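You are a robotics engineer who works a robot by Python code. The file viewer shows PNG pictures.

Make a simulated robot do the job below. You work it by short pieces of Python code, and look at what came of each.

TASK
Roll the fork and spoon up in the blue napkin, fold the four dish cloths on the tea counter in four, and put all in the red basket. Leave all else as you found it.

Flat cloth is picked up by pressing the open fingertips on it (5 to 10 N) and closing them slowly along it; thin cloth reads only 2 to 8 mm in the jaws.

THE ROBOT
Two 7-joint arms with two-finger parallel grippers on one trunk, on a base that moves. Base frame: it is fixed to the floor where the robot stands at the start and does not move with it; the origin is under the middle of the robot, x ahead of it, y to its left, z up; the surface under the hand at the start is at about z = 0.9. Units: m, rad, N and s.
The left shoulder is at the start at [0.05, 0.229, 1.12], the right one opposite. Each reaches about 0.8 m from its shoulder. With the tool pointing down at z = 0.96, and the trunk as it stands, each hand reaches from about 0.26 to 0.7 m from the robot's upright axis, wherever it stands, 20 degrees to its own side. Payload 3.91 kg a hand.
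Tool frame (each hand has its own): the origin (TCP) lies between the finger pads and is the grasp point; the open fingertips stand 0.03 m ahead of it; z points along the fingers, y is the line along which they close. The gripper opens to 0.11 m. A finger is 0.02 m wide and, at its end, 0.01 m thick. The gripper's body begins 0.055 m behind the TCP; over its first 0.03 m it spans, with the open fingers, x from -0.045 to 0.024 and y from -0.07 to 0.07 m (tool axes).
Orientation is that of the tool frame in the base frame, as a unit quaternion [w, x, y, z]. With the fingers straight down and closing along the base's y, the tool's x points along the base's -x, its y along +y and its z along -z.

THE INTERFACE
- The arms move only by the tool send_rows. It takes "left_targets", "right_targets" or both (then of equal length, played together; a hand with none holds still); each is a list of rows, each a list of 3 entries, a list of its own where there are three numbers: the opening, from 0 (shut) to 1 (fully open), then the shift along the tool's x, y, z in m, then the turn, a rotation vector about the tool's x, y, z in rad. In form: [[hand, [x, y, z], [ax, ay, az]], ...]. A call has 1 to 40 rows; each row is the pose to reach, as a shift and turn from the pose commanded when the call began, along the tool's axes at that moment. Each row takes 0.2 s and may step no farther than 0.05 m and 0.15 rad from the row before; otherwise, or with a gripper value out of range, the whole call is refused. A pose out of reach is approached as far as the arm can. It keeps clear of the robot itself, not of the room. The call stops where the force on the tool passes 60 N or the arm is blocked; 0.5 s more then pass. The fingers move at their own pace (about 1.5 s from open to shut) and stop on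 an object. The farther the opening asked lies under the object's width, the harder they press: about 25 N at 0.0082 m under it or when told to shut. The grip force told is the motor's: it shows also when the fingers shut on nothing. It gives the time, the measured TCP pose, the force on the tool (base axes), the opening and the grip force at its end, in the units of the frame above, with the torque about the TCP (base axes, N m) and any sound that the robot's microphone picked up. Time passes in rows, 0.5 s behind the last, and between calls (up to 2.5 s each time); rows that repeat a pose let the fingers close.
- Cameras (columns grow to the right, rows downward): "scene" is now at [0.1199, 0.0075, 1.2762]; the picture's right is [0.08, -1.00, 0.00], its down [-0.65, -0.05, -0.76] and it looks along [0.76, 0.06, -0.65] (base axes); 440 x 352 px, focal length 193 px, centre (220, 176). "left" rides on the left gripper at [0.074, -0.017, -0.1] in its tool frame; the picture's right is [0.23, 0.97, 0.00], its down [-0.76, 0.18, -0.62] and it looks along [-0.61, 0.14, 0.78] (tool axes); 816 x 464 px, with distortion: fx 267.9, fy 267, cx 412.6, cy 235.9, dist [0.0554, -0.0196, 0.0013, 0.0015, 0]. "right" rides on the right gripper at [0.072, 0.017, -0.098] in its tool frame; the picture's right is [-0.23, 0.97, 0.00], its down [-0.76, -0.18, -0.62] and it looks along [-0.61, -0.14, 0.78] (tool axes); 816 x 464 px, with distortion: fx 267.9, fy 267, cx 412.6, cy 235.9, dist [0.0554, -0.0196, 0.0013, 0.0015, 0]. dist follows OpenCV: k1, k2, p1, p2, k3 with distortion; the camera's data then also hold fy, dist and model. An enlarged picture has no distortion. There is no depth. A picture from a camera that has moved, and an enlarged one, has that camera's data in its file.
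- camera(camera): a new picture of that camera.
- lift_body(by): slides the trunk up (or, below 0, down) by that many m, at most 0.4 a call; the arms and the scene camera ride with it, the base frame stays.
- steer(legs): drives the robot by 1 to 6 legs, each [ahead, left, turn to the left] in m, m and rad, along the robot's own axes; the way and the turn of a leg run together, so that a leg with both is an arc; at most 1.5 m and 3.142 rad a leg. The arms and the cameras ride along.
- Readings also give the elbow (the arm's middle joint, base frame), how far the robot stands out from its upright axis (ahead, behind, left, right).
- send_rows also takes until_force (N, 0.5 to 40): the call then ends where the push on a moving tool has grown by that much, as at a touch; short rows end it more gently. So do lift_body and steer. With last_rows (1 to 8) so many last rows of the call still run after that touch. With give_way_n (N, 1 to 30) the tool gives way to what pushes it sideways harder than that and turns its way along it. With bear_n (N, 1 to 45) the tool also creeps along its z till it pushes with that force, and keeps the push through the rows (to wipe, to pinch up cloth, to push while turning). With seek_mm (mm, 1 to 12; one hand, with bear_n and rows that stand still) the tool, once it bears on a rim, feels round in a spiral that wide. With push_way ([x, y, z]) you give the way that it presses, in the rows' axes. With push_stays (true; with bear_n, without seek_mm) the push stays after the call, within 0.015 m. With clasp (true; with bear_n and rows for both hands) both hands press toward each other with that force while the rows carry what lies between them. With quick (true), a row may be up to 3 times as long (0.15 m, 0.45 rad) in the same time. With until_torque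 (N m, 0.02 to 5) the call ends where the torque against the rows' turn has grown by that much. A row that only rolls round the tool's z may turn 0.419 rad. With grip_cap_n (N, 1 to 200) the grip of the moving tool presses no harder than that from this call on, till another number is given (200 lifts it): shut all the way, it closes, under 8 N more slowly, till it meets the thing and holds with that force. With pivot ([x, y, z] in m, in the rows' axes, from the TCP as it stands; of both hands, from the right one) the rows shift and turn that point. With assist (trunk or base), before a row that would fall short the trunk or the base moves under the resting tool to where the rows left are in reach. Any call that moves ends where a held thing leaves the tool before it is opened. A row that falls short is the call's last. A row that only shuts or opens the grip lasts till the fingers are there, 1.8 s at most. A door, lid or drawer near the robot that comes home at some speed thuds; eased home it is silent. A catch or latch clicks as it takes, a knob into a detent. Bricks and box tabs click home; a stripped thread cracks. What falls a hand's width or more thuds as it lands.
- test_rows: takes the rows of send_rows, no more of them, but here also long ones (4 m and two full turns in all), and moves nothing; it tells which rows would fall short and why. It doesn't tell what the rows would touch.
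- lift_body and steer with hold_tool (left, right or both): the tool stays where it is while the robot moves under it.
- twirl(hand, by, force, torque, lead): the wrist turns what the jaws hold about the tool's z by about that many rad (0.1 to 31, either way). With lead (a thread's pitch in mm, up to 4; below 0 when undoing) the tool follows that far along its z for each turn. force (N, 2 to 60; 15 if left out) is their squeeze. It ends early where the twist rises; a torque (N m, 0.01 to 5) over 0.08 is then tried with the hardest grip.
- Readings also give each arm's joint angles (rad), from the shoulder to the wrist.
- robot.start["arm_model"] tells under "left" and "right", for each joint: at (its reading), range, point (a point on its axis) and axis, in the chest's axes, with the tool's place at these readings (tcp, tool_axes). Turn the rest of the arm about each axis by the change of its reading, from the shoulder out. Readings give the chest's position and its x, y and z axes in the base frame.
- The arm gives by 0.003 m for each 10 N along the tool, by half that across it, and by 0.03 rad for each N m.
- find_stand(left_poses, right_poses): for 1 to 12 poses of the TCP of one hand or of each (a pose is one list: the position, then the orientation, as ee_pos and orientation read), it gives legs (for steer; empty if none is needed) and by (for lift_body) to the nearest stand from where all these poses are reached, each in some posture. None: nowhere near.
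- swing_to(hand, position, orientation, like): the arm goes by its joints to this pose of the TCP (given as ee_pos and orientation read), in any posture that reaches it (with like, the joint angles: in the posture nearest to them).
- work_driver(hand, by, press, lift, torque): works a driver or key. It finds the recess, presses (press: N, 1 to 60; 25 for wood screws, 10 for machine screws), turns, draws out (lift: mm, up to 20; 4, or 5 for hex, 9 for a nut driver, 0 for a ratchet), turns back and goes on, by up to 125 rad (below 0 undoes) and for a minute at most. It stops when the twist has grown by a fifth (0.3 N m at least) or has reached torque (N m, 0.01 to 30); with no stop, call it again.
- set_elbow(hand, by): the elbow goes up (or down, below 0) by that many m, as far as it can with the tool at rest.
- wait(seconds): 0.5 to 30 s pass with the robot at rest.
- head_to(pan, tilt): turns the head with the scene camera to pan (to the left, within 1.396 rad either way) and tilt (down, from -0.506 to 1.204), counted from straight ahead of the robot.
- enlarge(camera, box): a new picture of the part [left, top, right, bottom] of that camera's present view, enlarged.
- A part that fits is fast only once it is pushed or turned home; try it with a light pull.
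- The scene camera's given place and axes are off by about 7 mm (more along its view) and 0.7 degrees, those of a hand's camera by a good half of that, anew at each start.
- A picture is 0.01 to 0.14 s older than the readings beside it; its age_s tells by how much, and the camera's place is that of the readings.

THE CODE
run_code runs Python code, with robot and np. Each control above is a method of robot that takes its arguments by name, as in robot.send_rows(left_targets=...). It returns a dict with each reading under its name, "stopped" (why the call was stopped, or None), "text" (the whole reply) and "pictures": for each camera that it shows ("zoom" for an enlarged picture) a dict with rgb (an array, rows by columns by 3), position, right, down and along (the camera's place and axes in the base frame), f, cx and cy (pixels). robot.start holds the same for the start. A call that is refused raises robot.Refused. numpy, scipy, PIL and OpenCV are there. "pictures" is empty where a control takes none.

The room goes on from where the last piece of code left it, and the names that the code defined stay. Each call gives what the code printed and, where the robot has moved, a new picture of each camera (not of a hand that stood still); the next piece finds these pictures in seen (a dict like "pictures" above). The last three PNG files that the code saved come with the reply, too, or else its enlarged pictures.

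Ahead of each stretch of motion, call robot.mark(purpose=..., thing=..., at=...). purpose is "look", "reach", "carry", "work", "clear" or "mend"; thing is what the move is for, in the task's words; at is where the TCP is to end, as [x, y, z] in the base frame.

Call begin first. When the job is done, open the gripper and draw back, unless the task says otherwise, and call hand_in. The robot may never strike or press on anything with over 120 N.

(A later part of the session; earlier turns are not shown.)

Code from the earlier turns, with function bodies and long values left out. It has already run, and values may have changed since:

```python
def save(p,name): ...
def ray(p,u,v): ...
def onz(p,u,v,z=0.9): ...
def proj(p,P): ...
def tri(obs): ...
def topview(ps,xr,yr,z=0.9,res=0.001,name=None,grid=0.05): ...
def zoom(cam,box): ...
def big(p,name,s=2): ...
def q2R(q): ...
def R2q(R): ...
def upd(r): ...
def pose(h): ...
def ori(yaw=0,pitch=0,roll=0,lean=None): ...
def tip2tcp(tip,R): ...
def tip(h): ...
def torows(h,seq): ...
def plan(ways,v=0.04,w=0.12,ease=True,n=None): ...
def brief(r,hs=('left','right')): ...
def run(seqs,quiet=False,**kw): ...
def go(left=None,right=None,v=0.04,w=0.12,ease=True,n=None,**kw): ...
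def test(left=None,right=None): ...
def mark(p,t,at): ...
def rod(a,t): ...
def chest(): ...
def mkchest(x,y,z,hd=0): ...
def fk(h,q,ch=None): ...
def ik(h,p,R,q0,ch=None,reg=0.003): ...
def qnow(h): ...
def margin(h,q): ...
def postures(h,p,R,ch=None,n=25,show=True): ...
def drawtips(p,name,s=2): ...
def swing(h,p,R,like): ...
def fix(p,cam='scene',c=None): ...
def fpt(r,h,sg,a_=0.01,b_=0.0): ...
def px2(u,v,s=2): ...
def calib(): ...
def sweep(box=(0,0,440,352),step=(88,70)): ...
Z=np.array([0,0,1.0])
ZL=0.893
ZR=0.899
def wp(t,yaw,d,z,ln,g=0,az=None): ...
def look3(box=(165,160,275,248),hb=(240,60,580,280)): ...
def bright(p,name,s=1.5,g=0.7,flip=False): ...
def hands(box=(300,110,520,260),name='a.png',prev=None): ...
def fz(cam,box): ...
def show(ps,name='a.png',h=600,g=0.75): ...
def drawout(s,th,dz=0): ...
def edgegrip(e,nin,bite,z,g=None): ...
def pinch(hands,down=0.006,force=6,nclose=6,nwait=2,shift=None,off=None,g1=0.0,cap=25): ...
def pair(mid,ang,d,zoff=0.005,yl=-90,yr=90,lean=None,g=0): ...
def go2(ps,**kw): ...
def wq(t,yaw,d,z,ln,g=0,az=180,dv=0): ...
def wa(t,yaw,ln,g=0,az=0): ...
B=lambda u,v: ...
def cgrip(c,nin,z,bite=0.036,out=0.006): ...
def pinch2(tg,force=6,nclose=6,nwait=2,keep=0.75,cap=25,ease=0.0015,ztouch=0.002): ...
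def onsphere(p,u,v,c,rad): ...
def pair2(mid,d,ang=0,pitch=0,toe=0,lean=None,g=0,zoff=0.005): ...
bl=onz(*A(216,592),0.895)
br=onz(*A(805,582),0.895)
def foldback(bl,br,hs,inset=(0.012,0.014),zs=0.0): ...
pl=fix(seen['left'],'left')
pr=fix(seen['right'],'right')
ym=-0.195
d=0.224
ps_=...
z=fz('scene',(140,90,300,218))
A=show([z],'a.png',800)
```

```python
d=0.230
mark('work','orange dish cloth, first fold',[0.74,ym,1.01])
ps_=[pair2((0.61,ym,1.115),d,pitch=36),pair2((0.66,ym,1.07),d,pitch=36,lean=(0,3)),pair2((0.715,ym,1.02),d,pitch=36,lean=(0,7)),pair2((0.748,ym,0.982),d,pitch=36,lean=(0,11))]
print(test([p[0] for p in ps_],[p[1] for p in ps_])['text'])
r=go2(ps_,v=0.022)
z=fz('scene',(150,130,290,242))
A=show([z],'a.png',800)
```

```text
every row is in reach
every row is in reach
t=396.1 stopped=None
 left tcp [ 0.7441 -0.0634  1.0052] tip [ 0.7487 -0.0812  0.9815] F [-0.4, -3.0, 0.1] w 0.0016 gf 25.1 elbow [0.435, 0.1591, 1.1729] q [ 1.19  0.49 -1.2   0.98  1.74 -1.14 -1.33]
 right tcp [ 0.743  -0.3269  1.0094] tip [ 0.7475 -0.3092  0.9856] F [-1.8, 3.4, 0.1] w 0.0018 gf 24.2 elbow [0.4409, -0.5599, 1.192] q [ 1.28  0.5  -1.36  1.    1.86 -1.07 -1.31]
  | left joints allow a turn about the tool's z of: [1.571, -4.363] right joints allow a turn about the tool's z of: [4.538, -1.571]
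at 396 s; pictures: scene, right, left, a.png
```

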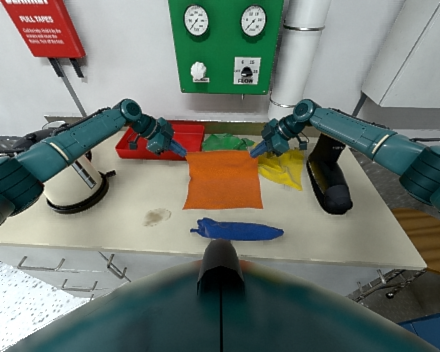

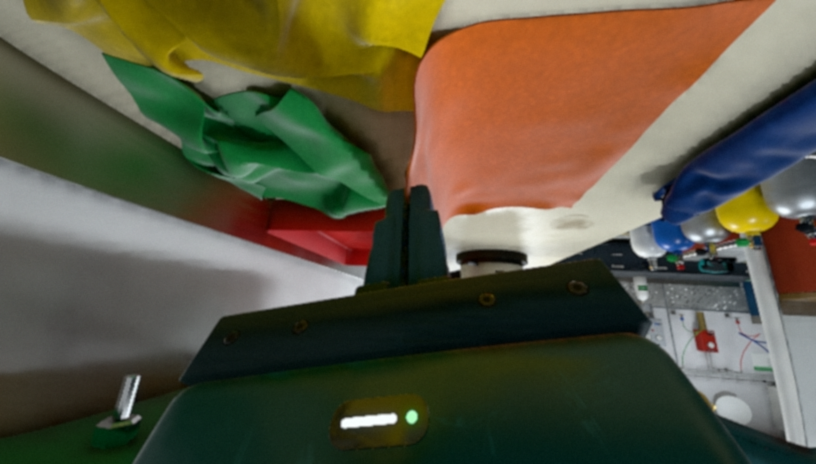

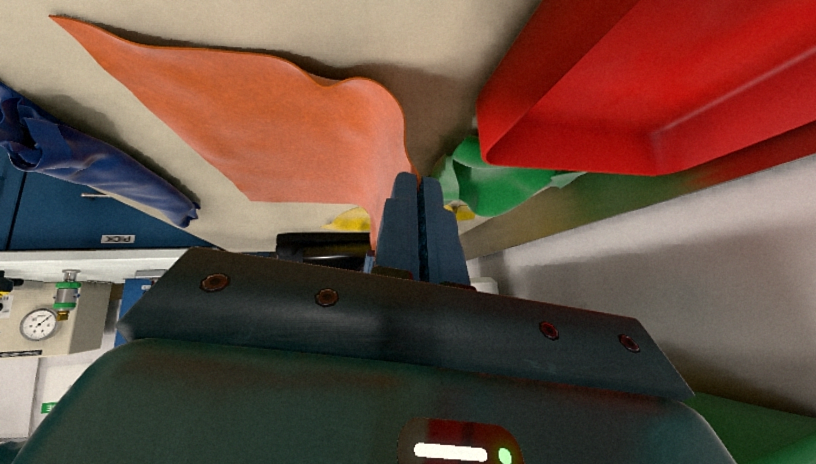

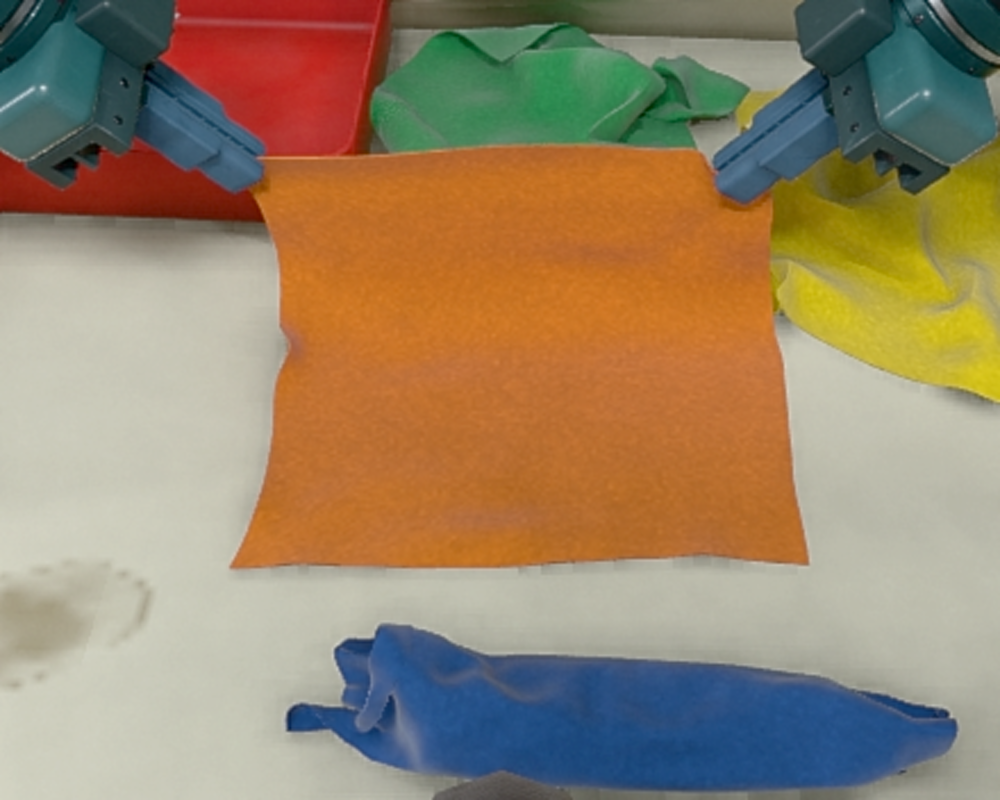

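```python
bl=onz(*A(230,569),0.895); br=onz(*A(808,565),0.895); print(bl,br,np.linalg.norm(bl-br), onz(*A(275,440),0.895),onz(*A(792,440),0.895))
x0=(bl[0]+br[0])/2; d=0.228; ym=-0.198
ps_=[pair2((x0+0.13,ym,0.98),d,pitch=36,lean=(0,17)),pair2((x0+0.07,ym,0.975),d,pitch=36,lean=(0,24)),pair2((x0+0.028,ym,0.95),d,pitch=36,lean=(0,28))]
print(test([p[0] for p in ps_],[p[1] for p in ps_])['text'])
r=go2(ps_,v=0.022)
z=fz('scene',(160,150,280,236))
A=show([z],'a.png',800); _=hands(name='b.png',box=(250,20,590,270))
```

```text
[ 0.57727462 -0.08066274  0.895     ] [ 0.58002238 -0.33944381  0.895     ] 0.25879566524665204 [ 0.65091491 -0.09249041  0.895     ] [ 0.65166702 -0.34269671  0.895     ]
every row is in reach
every row is in reach
t=398.3 stopped=None
 left tcp [ 0.5947 -0.0662  0.9719] tip [ 0.6062 -0.0838  0.9505] F [-0.2, -1.8, 0.0] w 0.0016 gf 25.0 elbow [0.329, 0.271, 1.1561] q [ 0.92  0.96 -1.3   1.9   1.21 -0.66 -0.84]
 right tcp [ 0.5952 -0.3304  0.9765] tip [ 0.6068 -0.3128  0.9552] F [-1.4, 2.7, 0.6] w 0.0018 gf 23.8 elbow [0.3441, -0.673, 1.1859] q [ 1.12  0.96 -1.53  1.91  1.23 -0.57 -0.77]
  | left joints allow a turn about the tool's z of: [2.269, -4.538] right joints allow a turn about the tool's z of: [4.538, -4.189]
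at 398 s; pictures: scene, right, left, a.png, b.png
```

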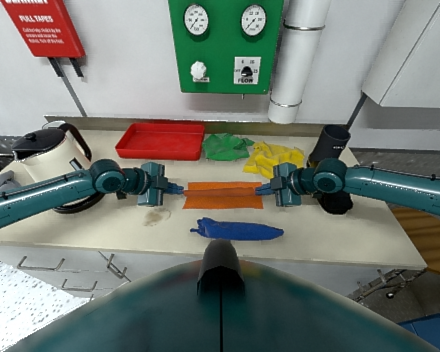

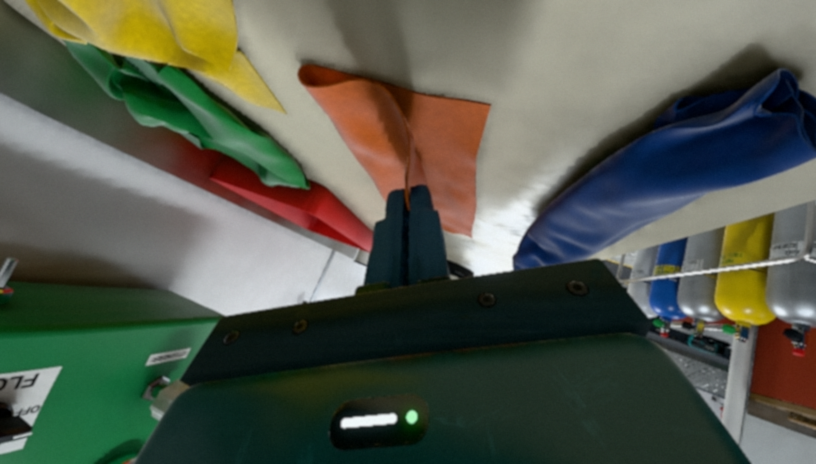

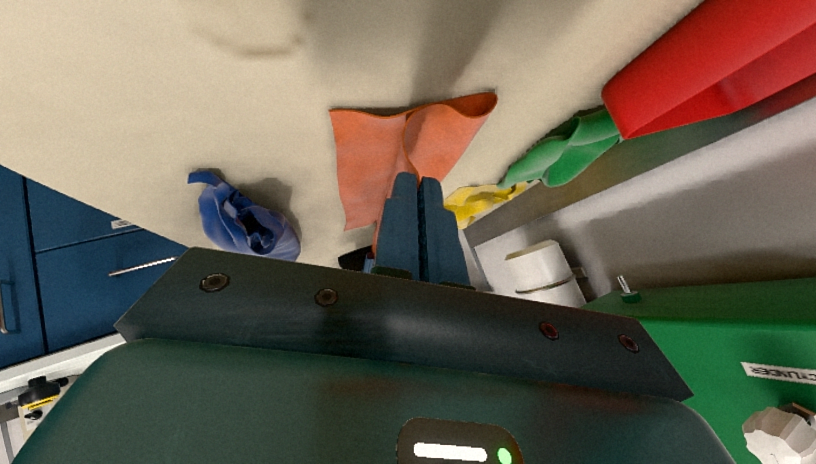

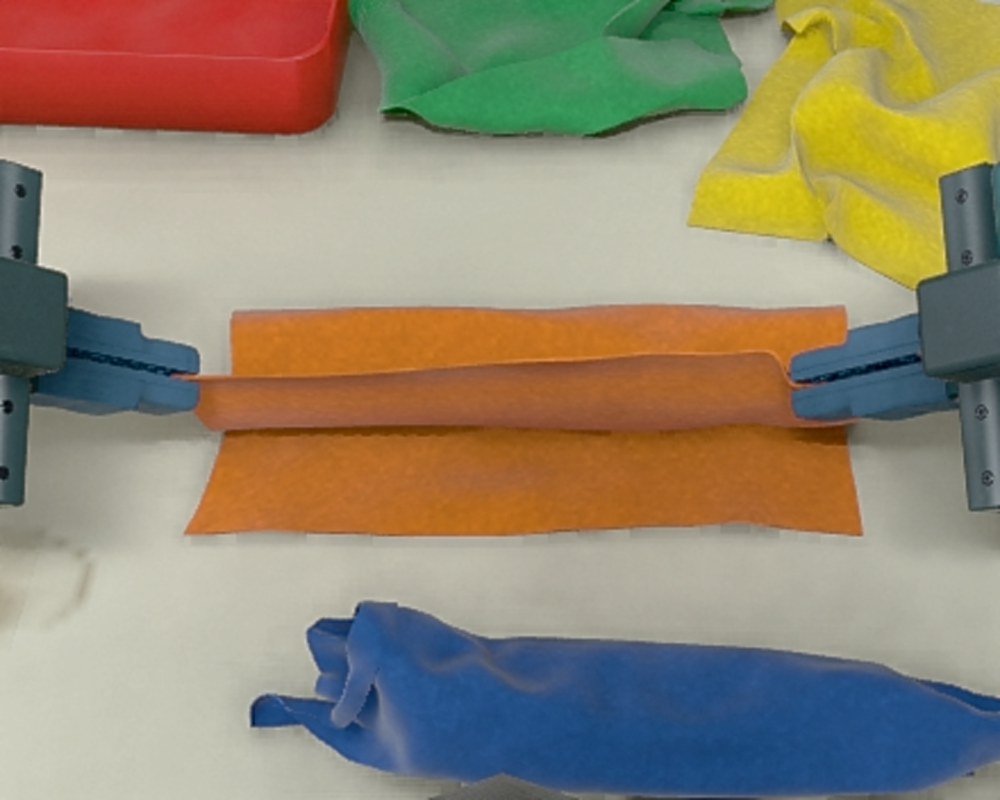

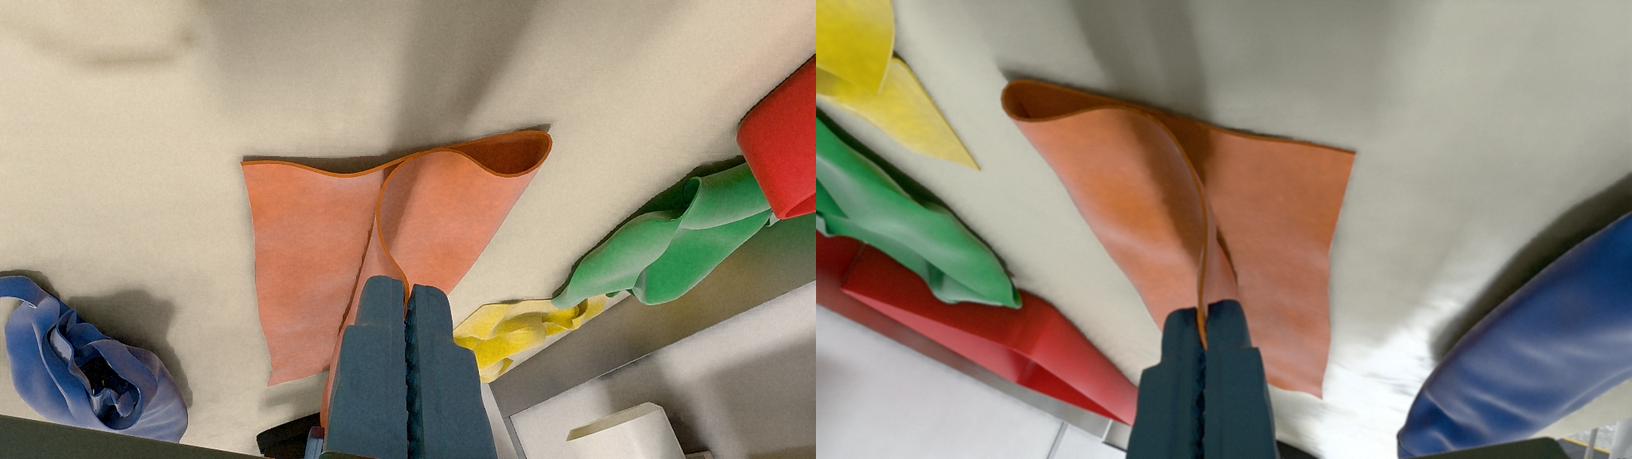

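```python
ps_=[pair2((x0+0.002,ym,0.928),d,pitch=35,lean=(0,29)),pair2((x0+0.0,ym,0.912),d,pitch=34,lean=(0,29))]
r=go2(ps_,v=0.015)
z=fz('scene',(160,150,280,236))
A=show([z],'a.png',800); _=hands(name='b.png',box=(250,60,590,270))
```

```text
t=399.9 stopped=None
 left tcp [ 0.5671 -0.0674  0.9333] tip [ 0.5791 -0.0841  0.9115] F [-0.2, -1.7, 0.2] w 0.0016 gf 25.5 elbow [0.3139, 0.272, 1.1399] q [ 0.82  0.96 -1.32  1.95  1.   -0.62 -0.72]
 right tcp [ 0.5676 -0.3286  0.9393] tip [ 0.5795 -0.3118  0.9175] F [-1.1, 2.4, 0.5] w 0.0018 gf 24.1 elbow [0.3329, -0.6739, 1.1668] q [ 1.01  0.97 -1.54  1.96  0.98 -0.55 -0.61]
  | left joints allow a turn about the tool's z of: [4.014, -4.538] right joints allow a turn about the tool's z of: [4.538, -4.014]
at 400 s; pictures: scene, right, left, a.png, b.png
```

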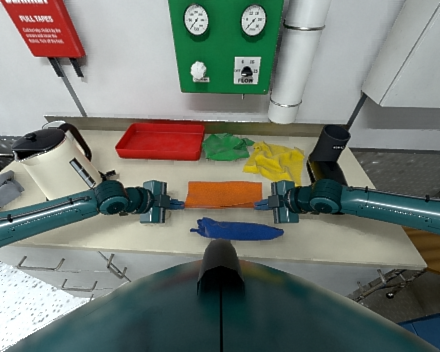

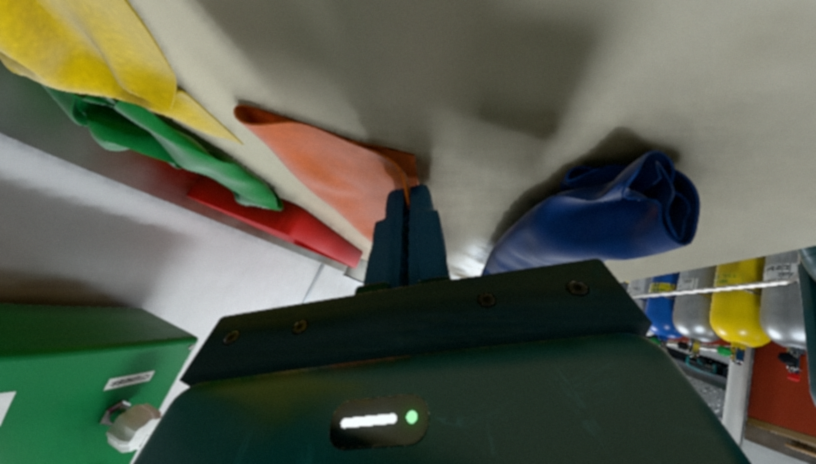

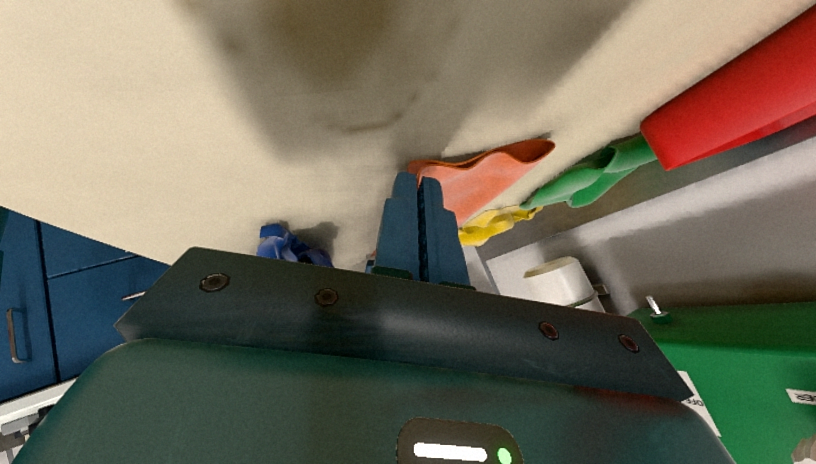

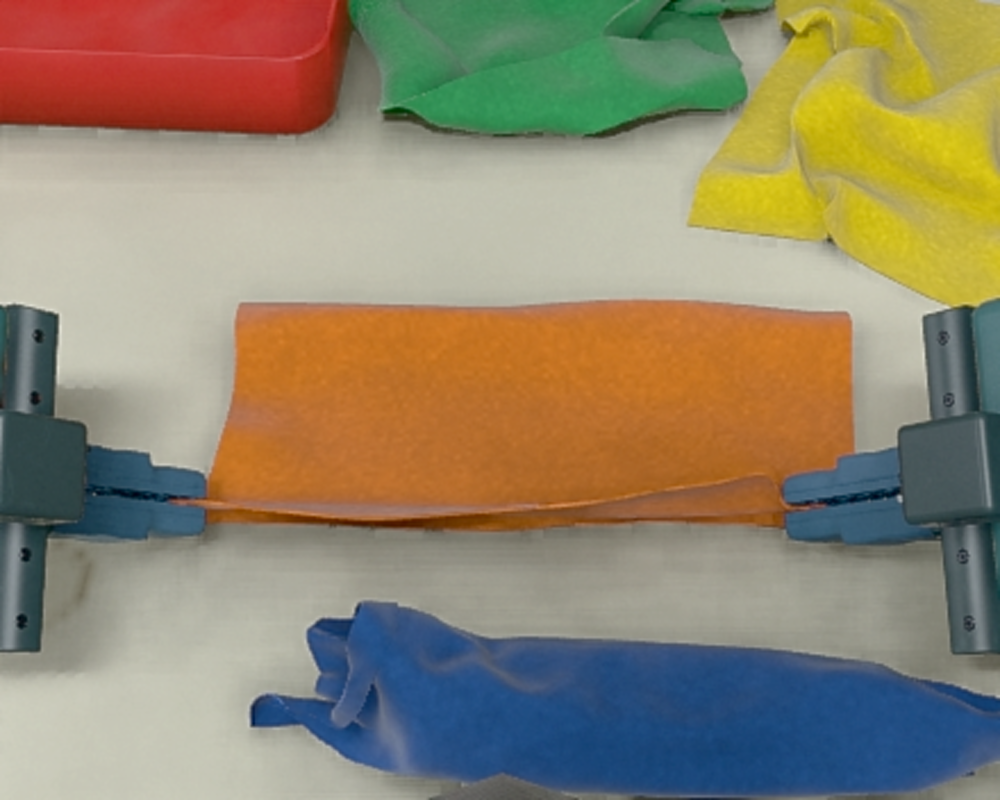

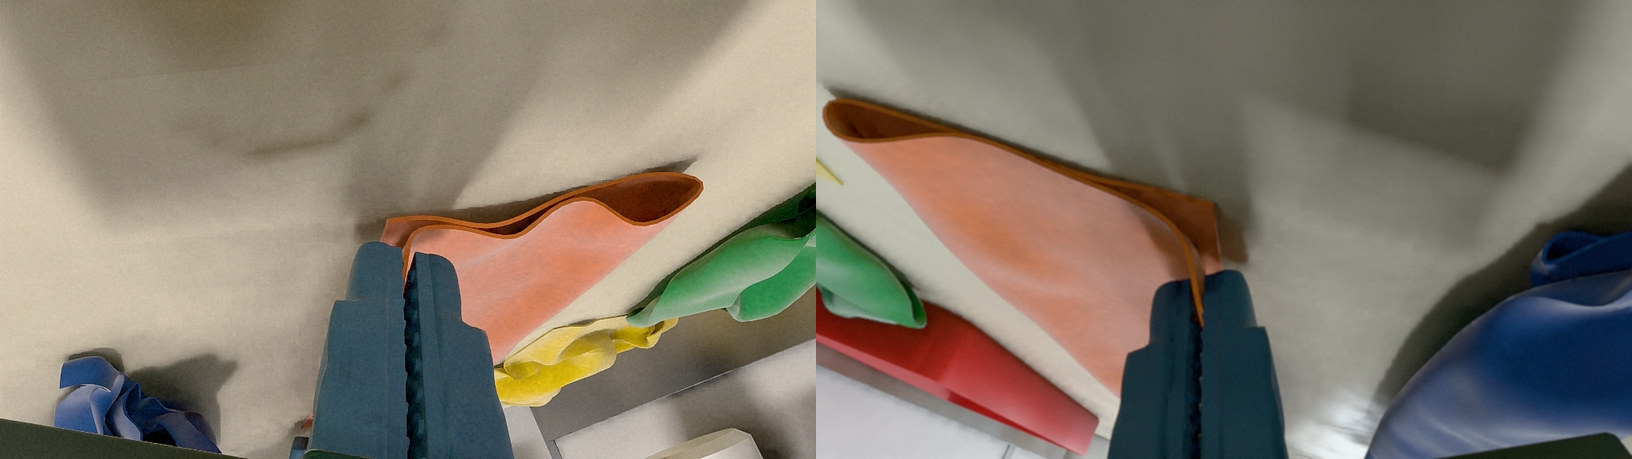

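```python
mark('clear','orange dish cloth',[0.56,-0.03,1.0])
a=pair2((x0+0.006,ym,0.910),0.224,pitch=33,lean=(0,30),g=0.0)
b=pair2((x0+0.006,ym,0.911),0.224,pitch=33,lean=(0,30),g=0.13)
c=pair2((x0-0.012,ym,0.913),0.235,pitch=32,lean=(0,30),g=0.16)
e=pair2((x0-0.022,ym,0.935),0.265,pitch=28,lean=(0,26),g=0.25)
Rl=ori(-110,12,lean=(0,8)); Rr=ori(65,12,lean=(0,8))
seq=plan({'left':[c[0],e[0],(tip2tcp([0.60,-0.02,0.99],Rl),Rl,0.32)],'right':[c[1],e[1],(tip2tcp([0.57,-0.30,1.0],Rr),Rr,0.32)]},v=[0.008,0.02,0.035],w=0.14)
for i,h in enumerate(('left','right')):
    seq[h]=[a[i],b[i],b[i]]+[(p,R,max(g,0.13)) for p,R,g in seq[h][1:]]
r=run(seq)
ps=sweep((176,160,290,230),step=(60,48))
_=topview(ps,(0.53,0.75),(-0.37,-0.04),z=0.897,res=0.00025,name='top.png',grid=0.02)
```

```text
t=402.4 stopped=None
 left tcp [ 0.598  -0.0139  1.0199] tip [ 0.6    -0.0197  0.9905] F [0.0, -0.3, 0.0] w 0.0347 gf 0.0 elbow [0.3819, 0.2438, 1.1958] q [ 1.21  0.83 -1.3   1.76  1.41 -1.42 -1.04]
 right tcp [ 0.5633 -0.3064  1.0288] tip [ 0.57   -0.3008  1.0001] F [0.2, 0.9, 0.4] w 0.0349 gf 0.0 elbow [0.4049, -0.6189, 1.196] q [ 1.25  0.72 -1.39  1.99  1.19 -1.38  0.11]
  | left joints allow a turn about the tool's z of: [1.92, -4.014] right joints allow a turn about the tool's z of: [3.316, -3.142]
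at 402 s; pictures: scene, right, left, top.png
```

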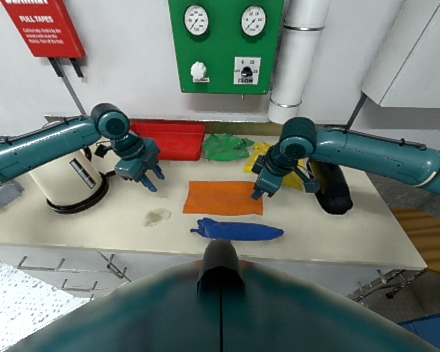

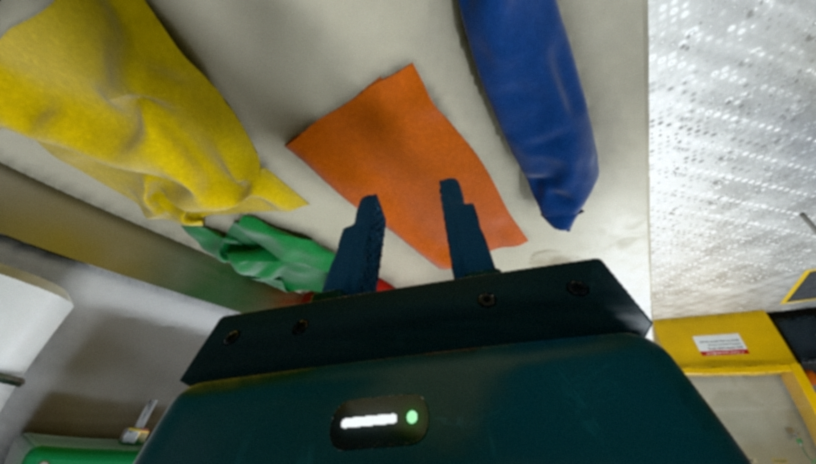

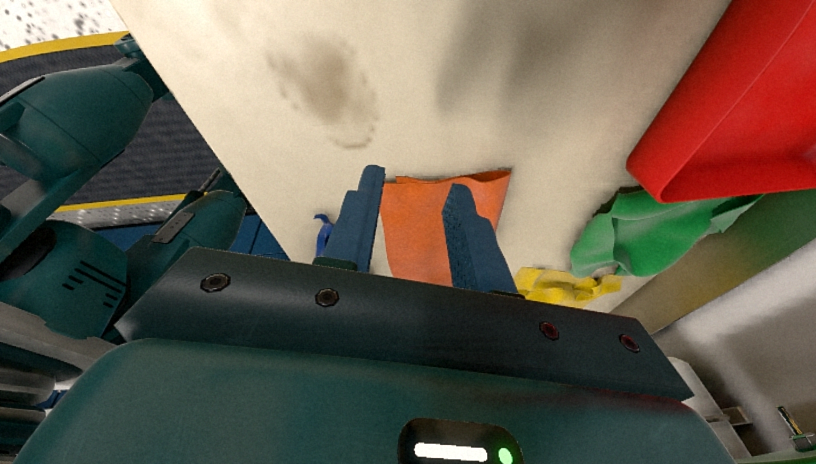

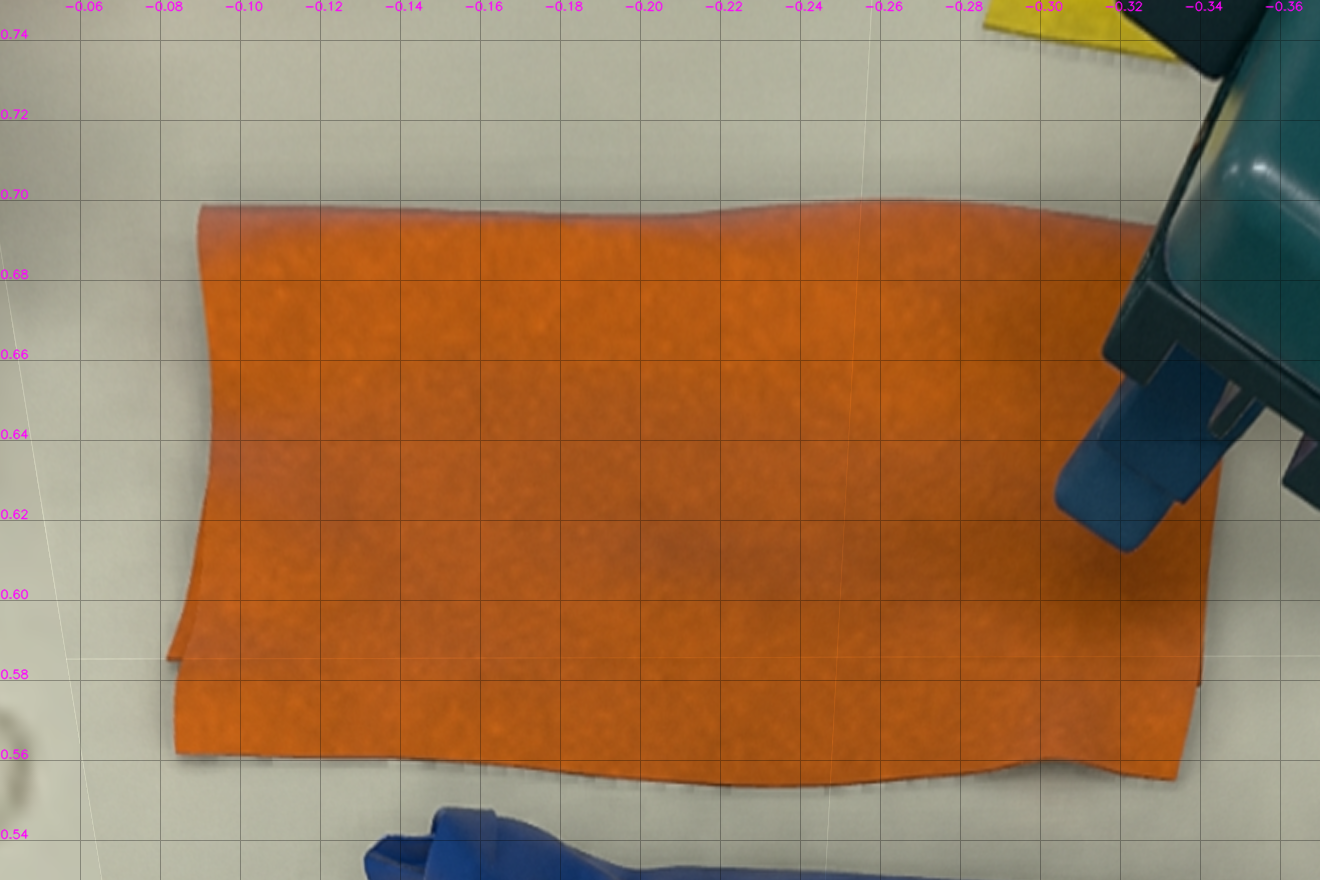

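```python
gL,g,nL=cgrip((0.562,-0.084),-45,ZL,bite=0.027,out=0.007); RL=ori(-135,lean=(-45,3))
gR,g,nR=cgrip((0.556,-0.334),45,ZR,bite=0.027,out=0.007); RR=ori(135,lean=(45,3))
mark('mend','orange dish cloth, corners of the top layer',tip2tcp(gL,RL))
Rl=ori(-128,5,lean=(0,4)); Rr=ori(115,4,lean=(0,4))
wl=[(tip2tcp(gL+[0.008,0.02,0.05],Rl),Rl,g),(tip2tcp(gL+0.012*Z,RL),RL,g)]
wr=[(tip2tcp(gR+[0.0,0.005,0.05],Rr),Rr,g),(tip2tcp(gR+0.012*Z,RR),RR,g)]
print(test(wl,wr)['text'])
r=go(left=wl,right=wr,v=0.035,w=0.14)
pl=fz('left',(320,120,500,240)); pr=fz('right',(320,130,500,250))
A=show([pl,pr],'a.png',500,g=0.65)
```

```text
every row is in reach
every row is in reach
t=404.9 stopped=None
 left tcp [ 0.5681 -0.09    0.9352] tip [ 0.5694 -0.0912  0.9052] F [-0.2, -0.2, 0.0] w 0.0347 gf 0.1 elbow [0.4199, 0.18, 1.164] q [ 1.17  0.57 -1.51  1.71  1.19 -1.41 -1.21]
 right tcp [ 0.5624 -0.3275  0.9408] tip [ 0.5636 -0.3264  0.9108] F [0.1, 0.6, 0.8] w 0.0349 gf 0.0 elbow [0.419, -0.597, 1.1869] q [ 1.25  0.63 -1.61  1.76  1.25 -1.35 -1.2 ]
  | left joints allow a turn about the tool's z of: [1.745, -4.712] right joints allow a turn about the tool's z of: [4.712, -1.745]
at 405 s; pictures: scene, right, left, a.png
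```

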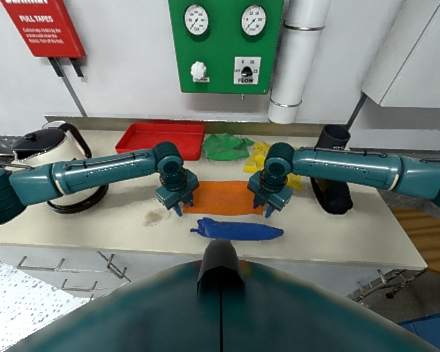

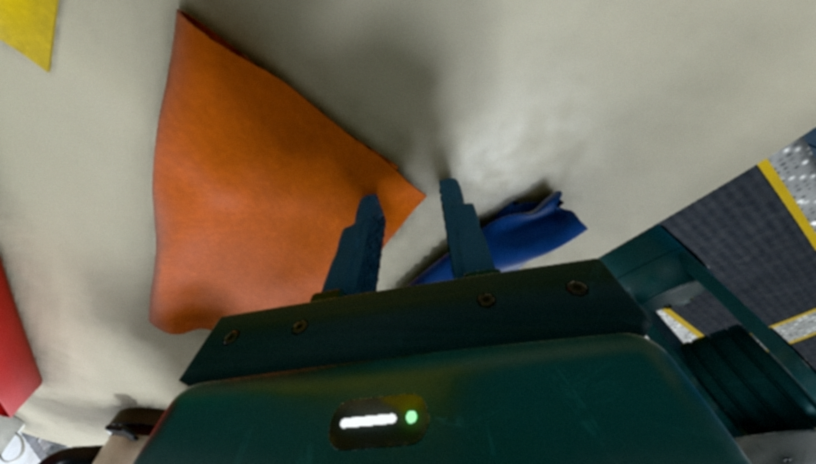

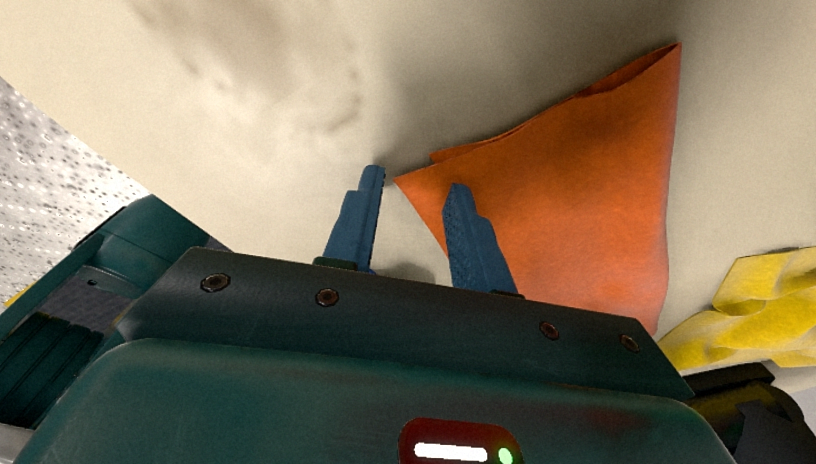

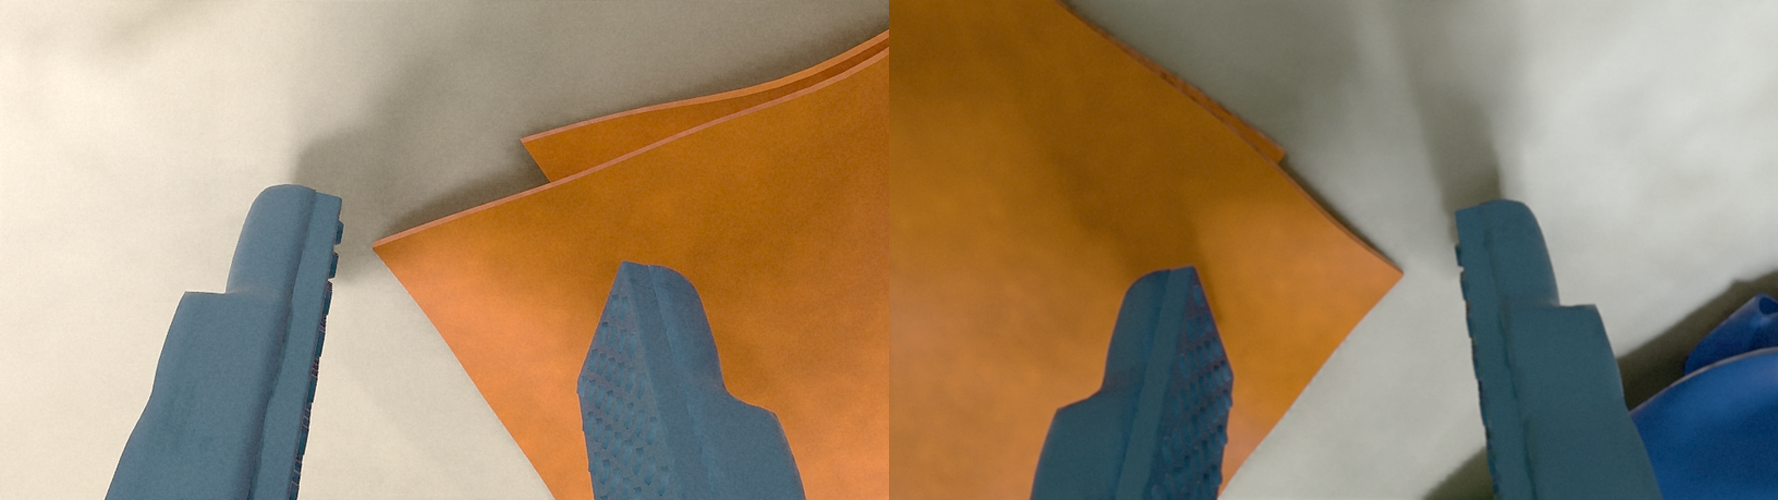

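```python
cl=onz(*A(373,246),0.897); cr=onz(*A(1403,272),0.896); print(cl,cr)
def intool(h,p):
    P,R=pose(h); return R.inv().apply(np.array(p)+(0.005*Z if h=='right' else 0)-P).round(4)
print(intool('left',cl),intool('right',cr))
r=pinch2({'left':(gL,RL,nL),'right':(gR,RR,nR)},nclose=7,keep=0.5)
pl=fz('left',(320,120,500,240)); pr=fz('right',(320,130,500,250))
A=show([pl,pr],'a.png',500,g=0.65)
```

```text
[ 0.56117544 -0.08338857  0.897     ] [ 0.55430844 -0.32856133  0.896     ]
[-0.0003 -0.0117  0.0376] [-0.0051  0.0085  0.0394]
t=407.7 stopped=None
 left tcp [ 0.5741 -0.0966  0.9274] tip [ 0.5752 -0.0976  0.8974] F [-1.0, -0.6, 5.5] w 0.0046 gf 3.0 elbow [0.4239, 0.1707, 1.1589] q [ 1.16  0.54 -1.51  1.66  1.19 -1.4  -1.23]
 right tcp [ 0.567  -0.3218  0.9318] tip [ 0.5684 -0.3204  0.9019] F [-0.3, 1.0, 6.3] w 0.0018 gf 24.7 elbow [0.421, -0.5911, 1.181] q [ 1.24  0.61 -1.61  1.73  1.24 -1.33 -1.21]
  | left joints allow a turn about the tool's z of: [1.745, -5.061] right joints allow a turn about the tool's z of: [4.887, -1.745]
at 408 s; pictures: scene, right, left, a.png
```

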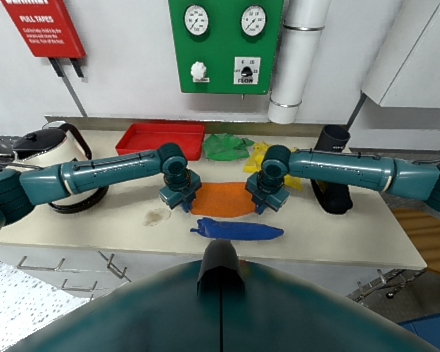

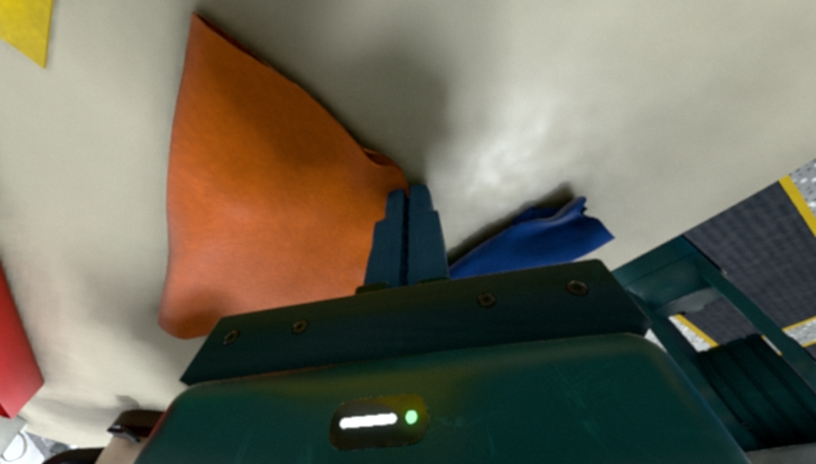

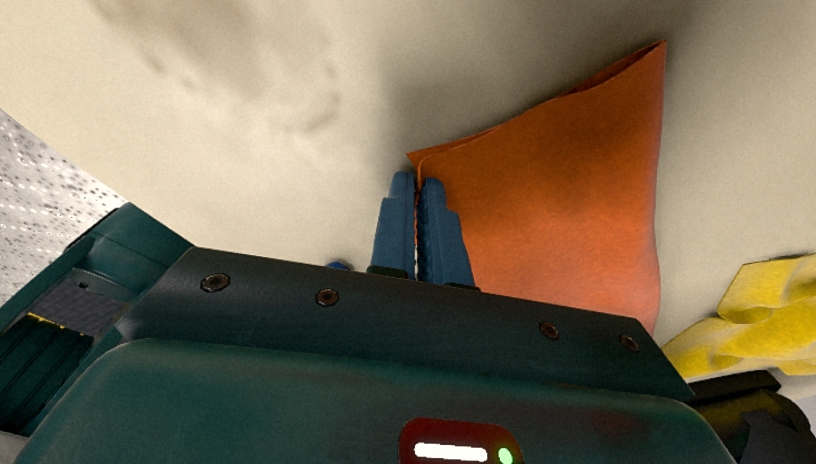

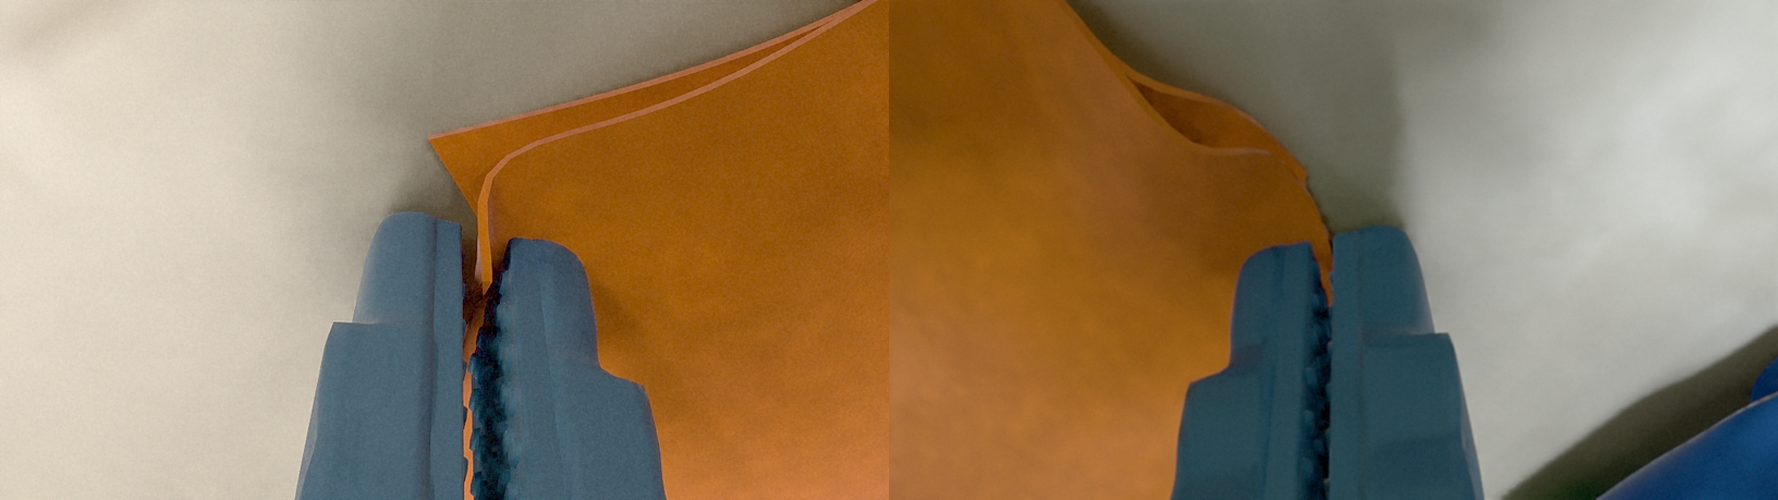

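```python
mark('mend','orange dish cloth, first fold',[0.60,-0.21,0.96])
pre={h:[(pose(h)[0]+0.001*Z,pose(h)[1],0)]*2 for h in ('left','right')}
ym=-0.209
p1=pair2((0.585,ym,0.925),0.224,pitch=8,toe=35,lean=(0,6))
seq=plan({'left':[p1[0]],'right':[p1[1]]},v=0.012)
r=run({h:pre[h]+seq[h] for h in pre})
pl=fz('left',(320,90,530,230)); pr=fz('right',(290,100,500,240))
A=show([pl,pr],'a.png',500,g=0.65)
```

```text
t=409.5 stopped=None
 left tcp [ 0.5842 -0.0929  0.9513] tip [ 0.5848 -0.0964  0.9215] F [-0.1, -0.4, 0.1] w 0.0019 gf 24.9 elbow [0.4188, 0.1821, 1.1641] q [ 1.16  0.58 -1.43  1.66  1.26 -1.4  -1.12]
 right tcp [ 0.5855 -0.3248  0.9572] tip [ 0.5859 -0.3216  0.9274] F [-0.2, 0.6, 0.2] w 0.0018 gf 25.0 elbow [0.4199, -0.5952, 1.1871] q [ 1.25  0.63 -1.53  1.68  1.34 -1.35 -1.14]
  | left joints allow a turn about the tool's z of: [1.92, -4.538] right joints allow a turn about the tool's z of: [4.189, -1.92]
at 410 s; pictures: scene, right, left, a.png
```

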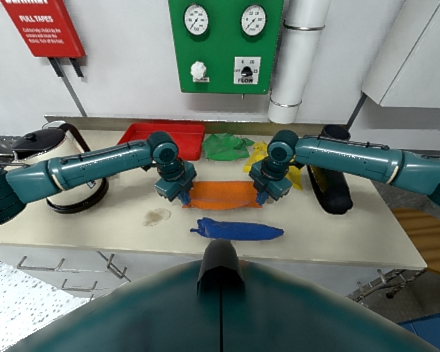

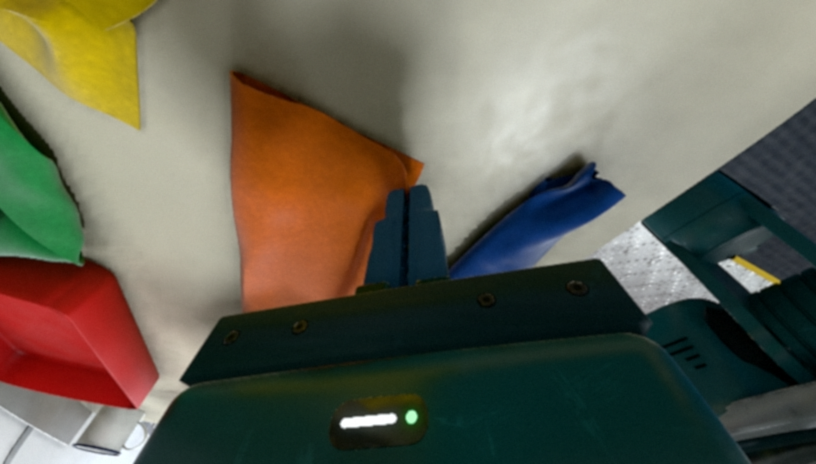

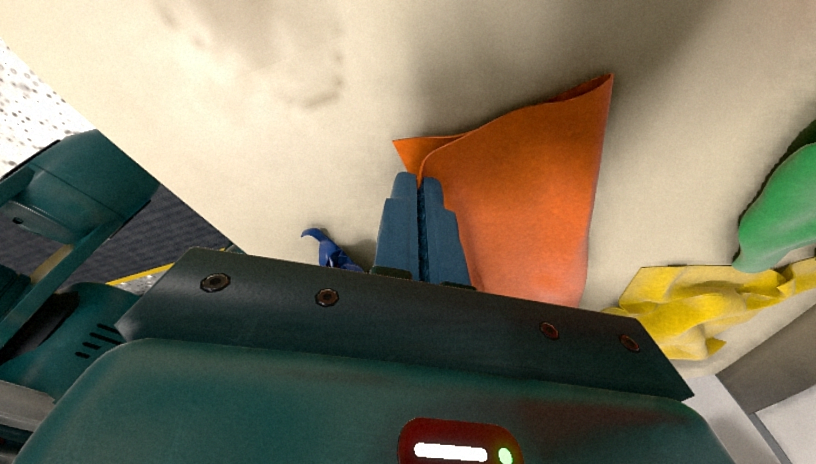

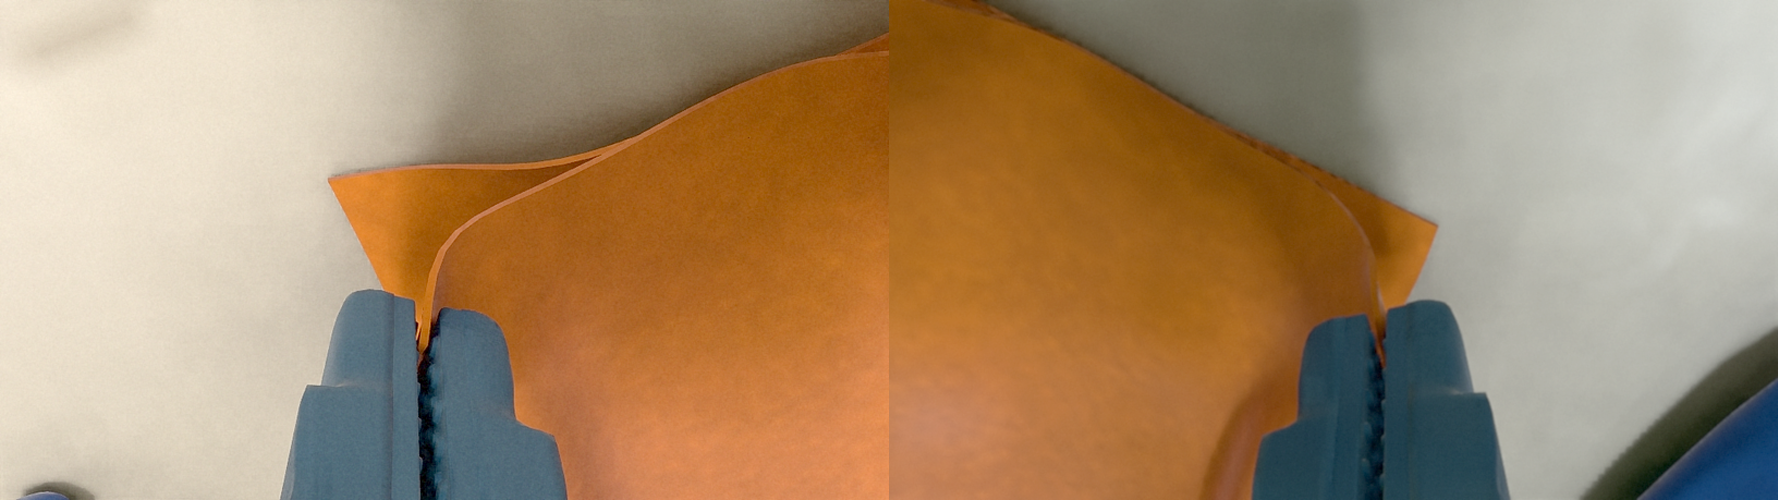

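```python
ym=-0.211
ps_=[pair2((0.62,ym,0.968),0.228,pitch=18,toe=20,lean=(0,8)),pair2((0.68,ym,1.002),0.231,pitch=28,toe=5,lean=(0,8)),pair2((0.738,ym,0.985),0.233,pitch=32,lean=(0,10)),
     pair2((0.742,ym,0.966),0.233,pitch=32,lean=(0,14)),pair2((0.69,ym,0.965),0.233,pitch=32,lean=(0,21)),pair2((0.635,ym,0.953),0.233,pitch=32,lean=(0,27))]
print(test([p[0] for p in ps_],[p[1] for p in ps_])['text'])
r=go2(ps_,v=0.022,w=0.13)
z=fz('scene',(160,150,280,236))
A=show([z],'a.png',800); _=hands(name='b.png',box=(250,20,590,270))
```

```text
every row is in reach
every row is in reach
t=413.4 stopped=None
 left tcp [ 0.6226 -0.0795  0.9756] tip [ 0.6342 -0.0954  0.953 ] F [0.0, -1.4, 0.0] w 0.0019 gf 25.6 elbow [0.3491, 0.2451, 1.1359] q [ 0.9   0.83 -1.19  1.81  1.15 -0.82 -0.83]
 right tcp [ 0.6224 -0.3432  0.9809] tip [ 0.6341 -0.3272  0.9583] F [-1.0, 2.2, 0.4] w 0.0016 gf 25.1 elbow [0.3461, -0.6632, 1.164] q [ 1.01  0.91 -1.32  1.82  1.25 -0.74 -0.84]
  | left joints allow a turn about the tool's z of: [2.269, -4.538] right joints allow a turn about the tool's z of: [4.538, -2.269]
at 413 s; pictures: scene, right, left, a.png, b.png
```

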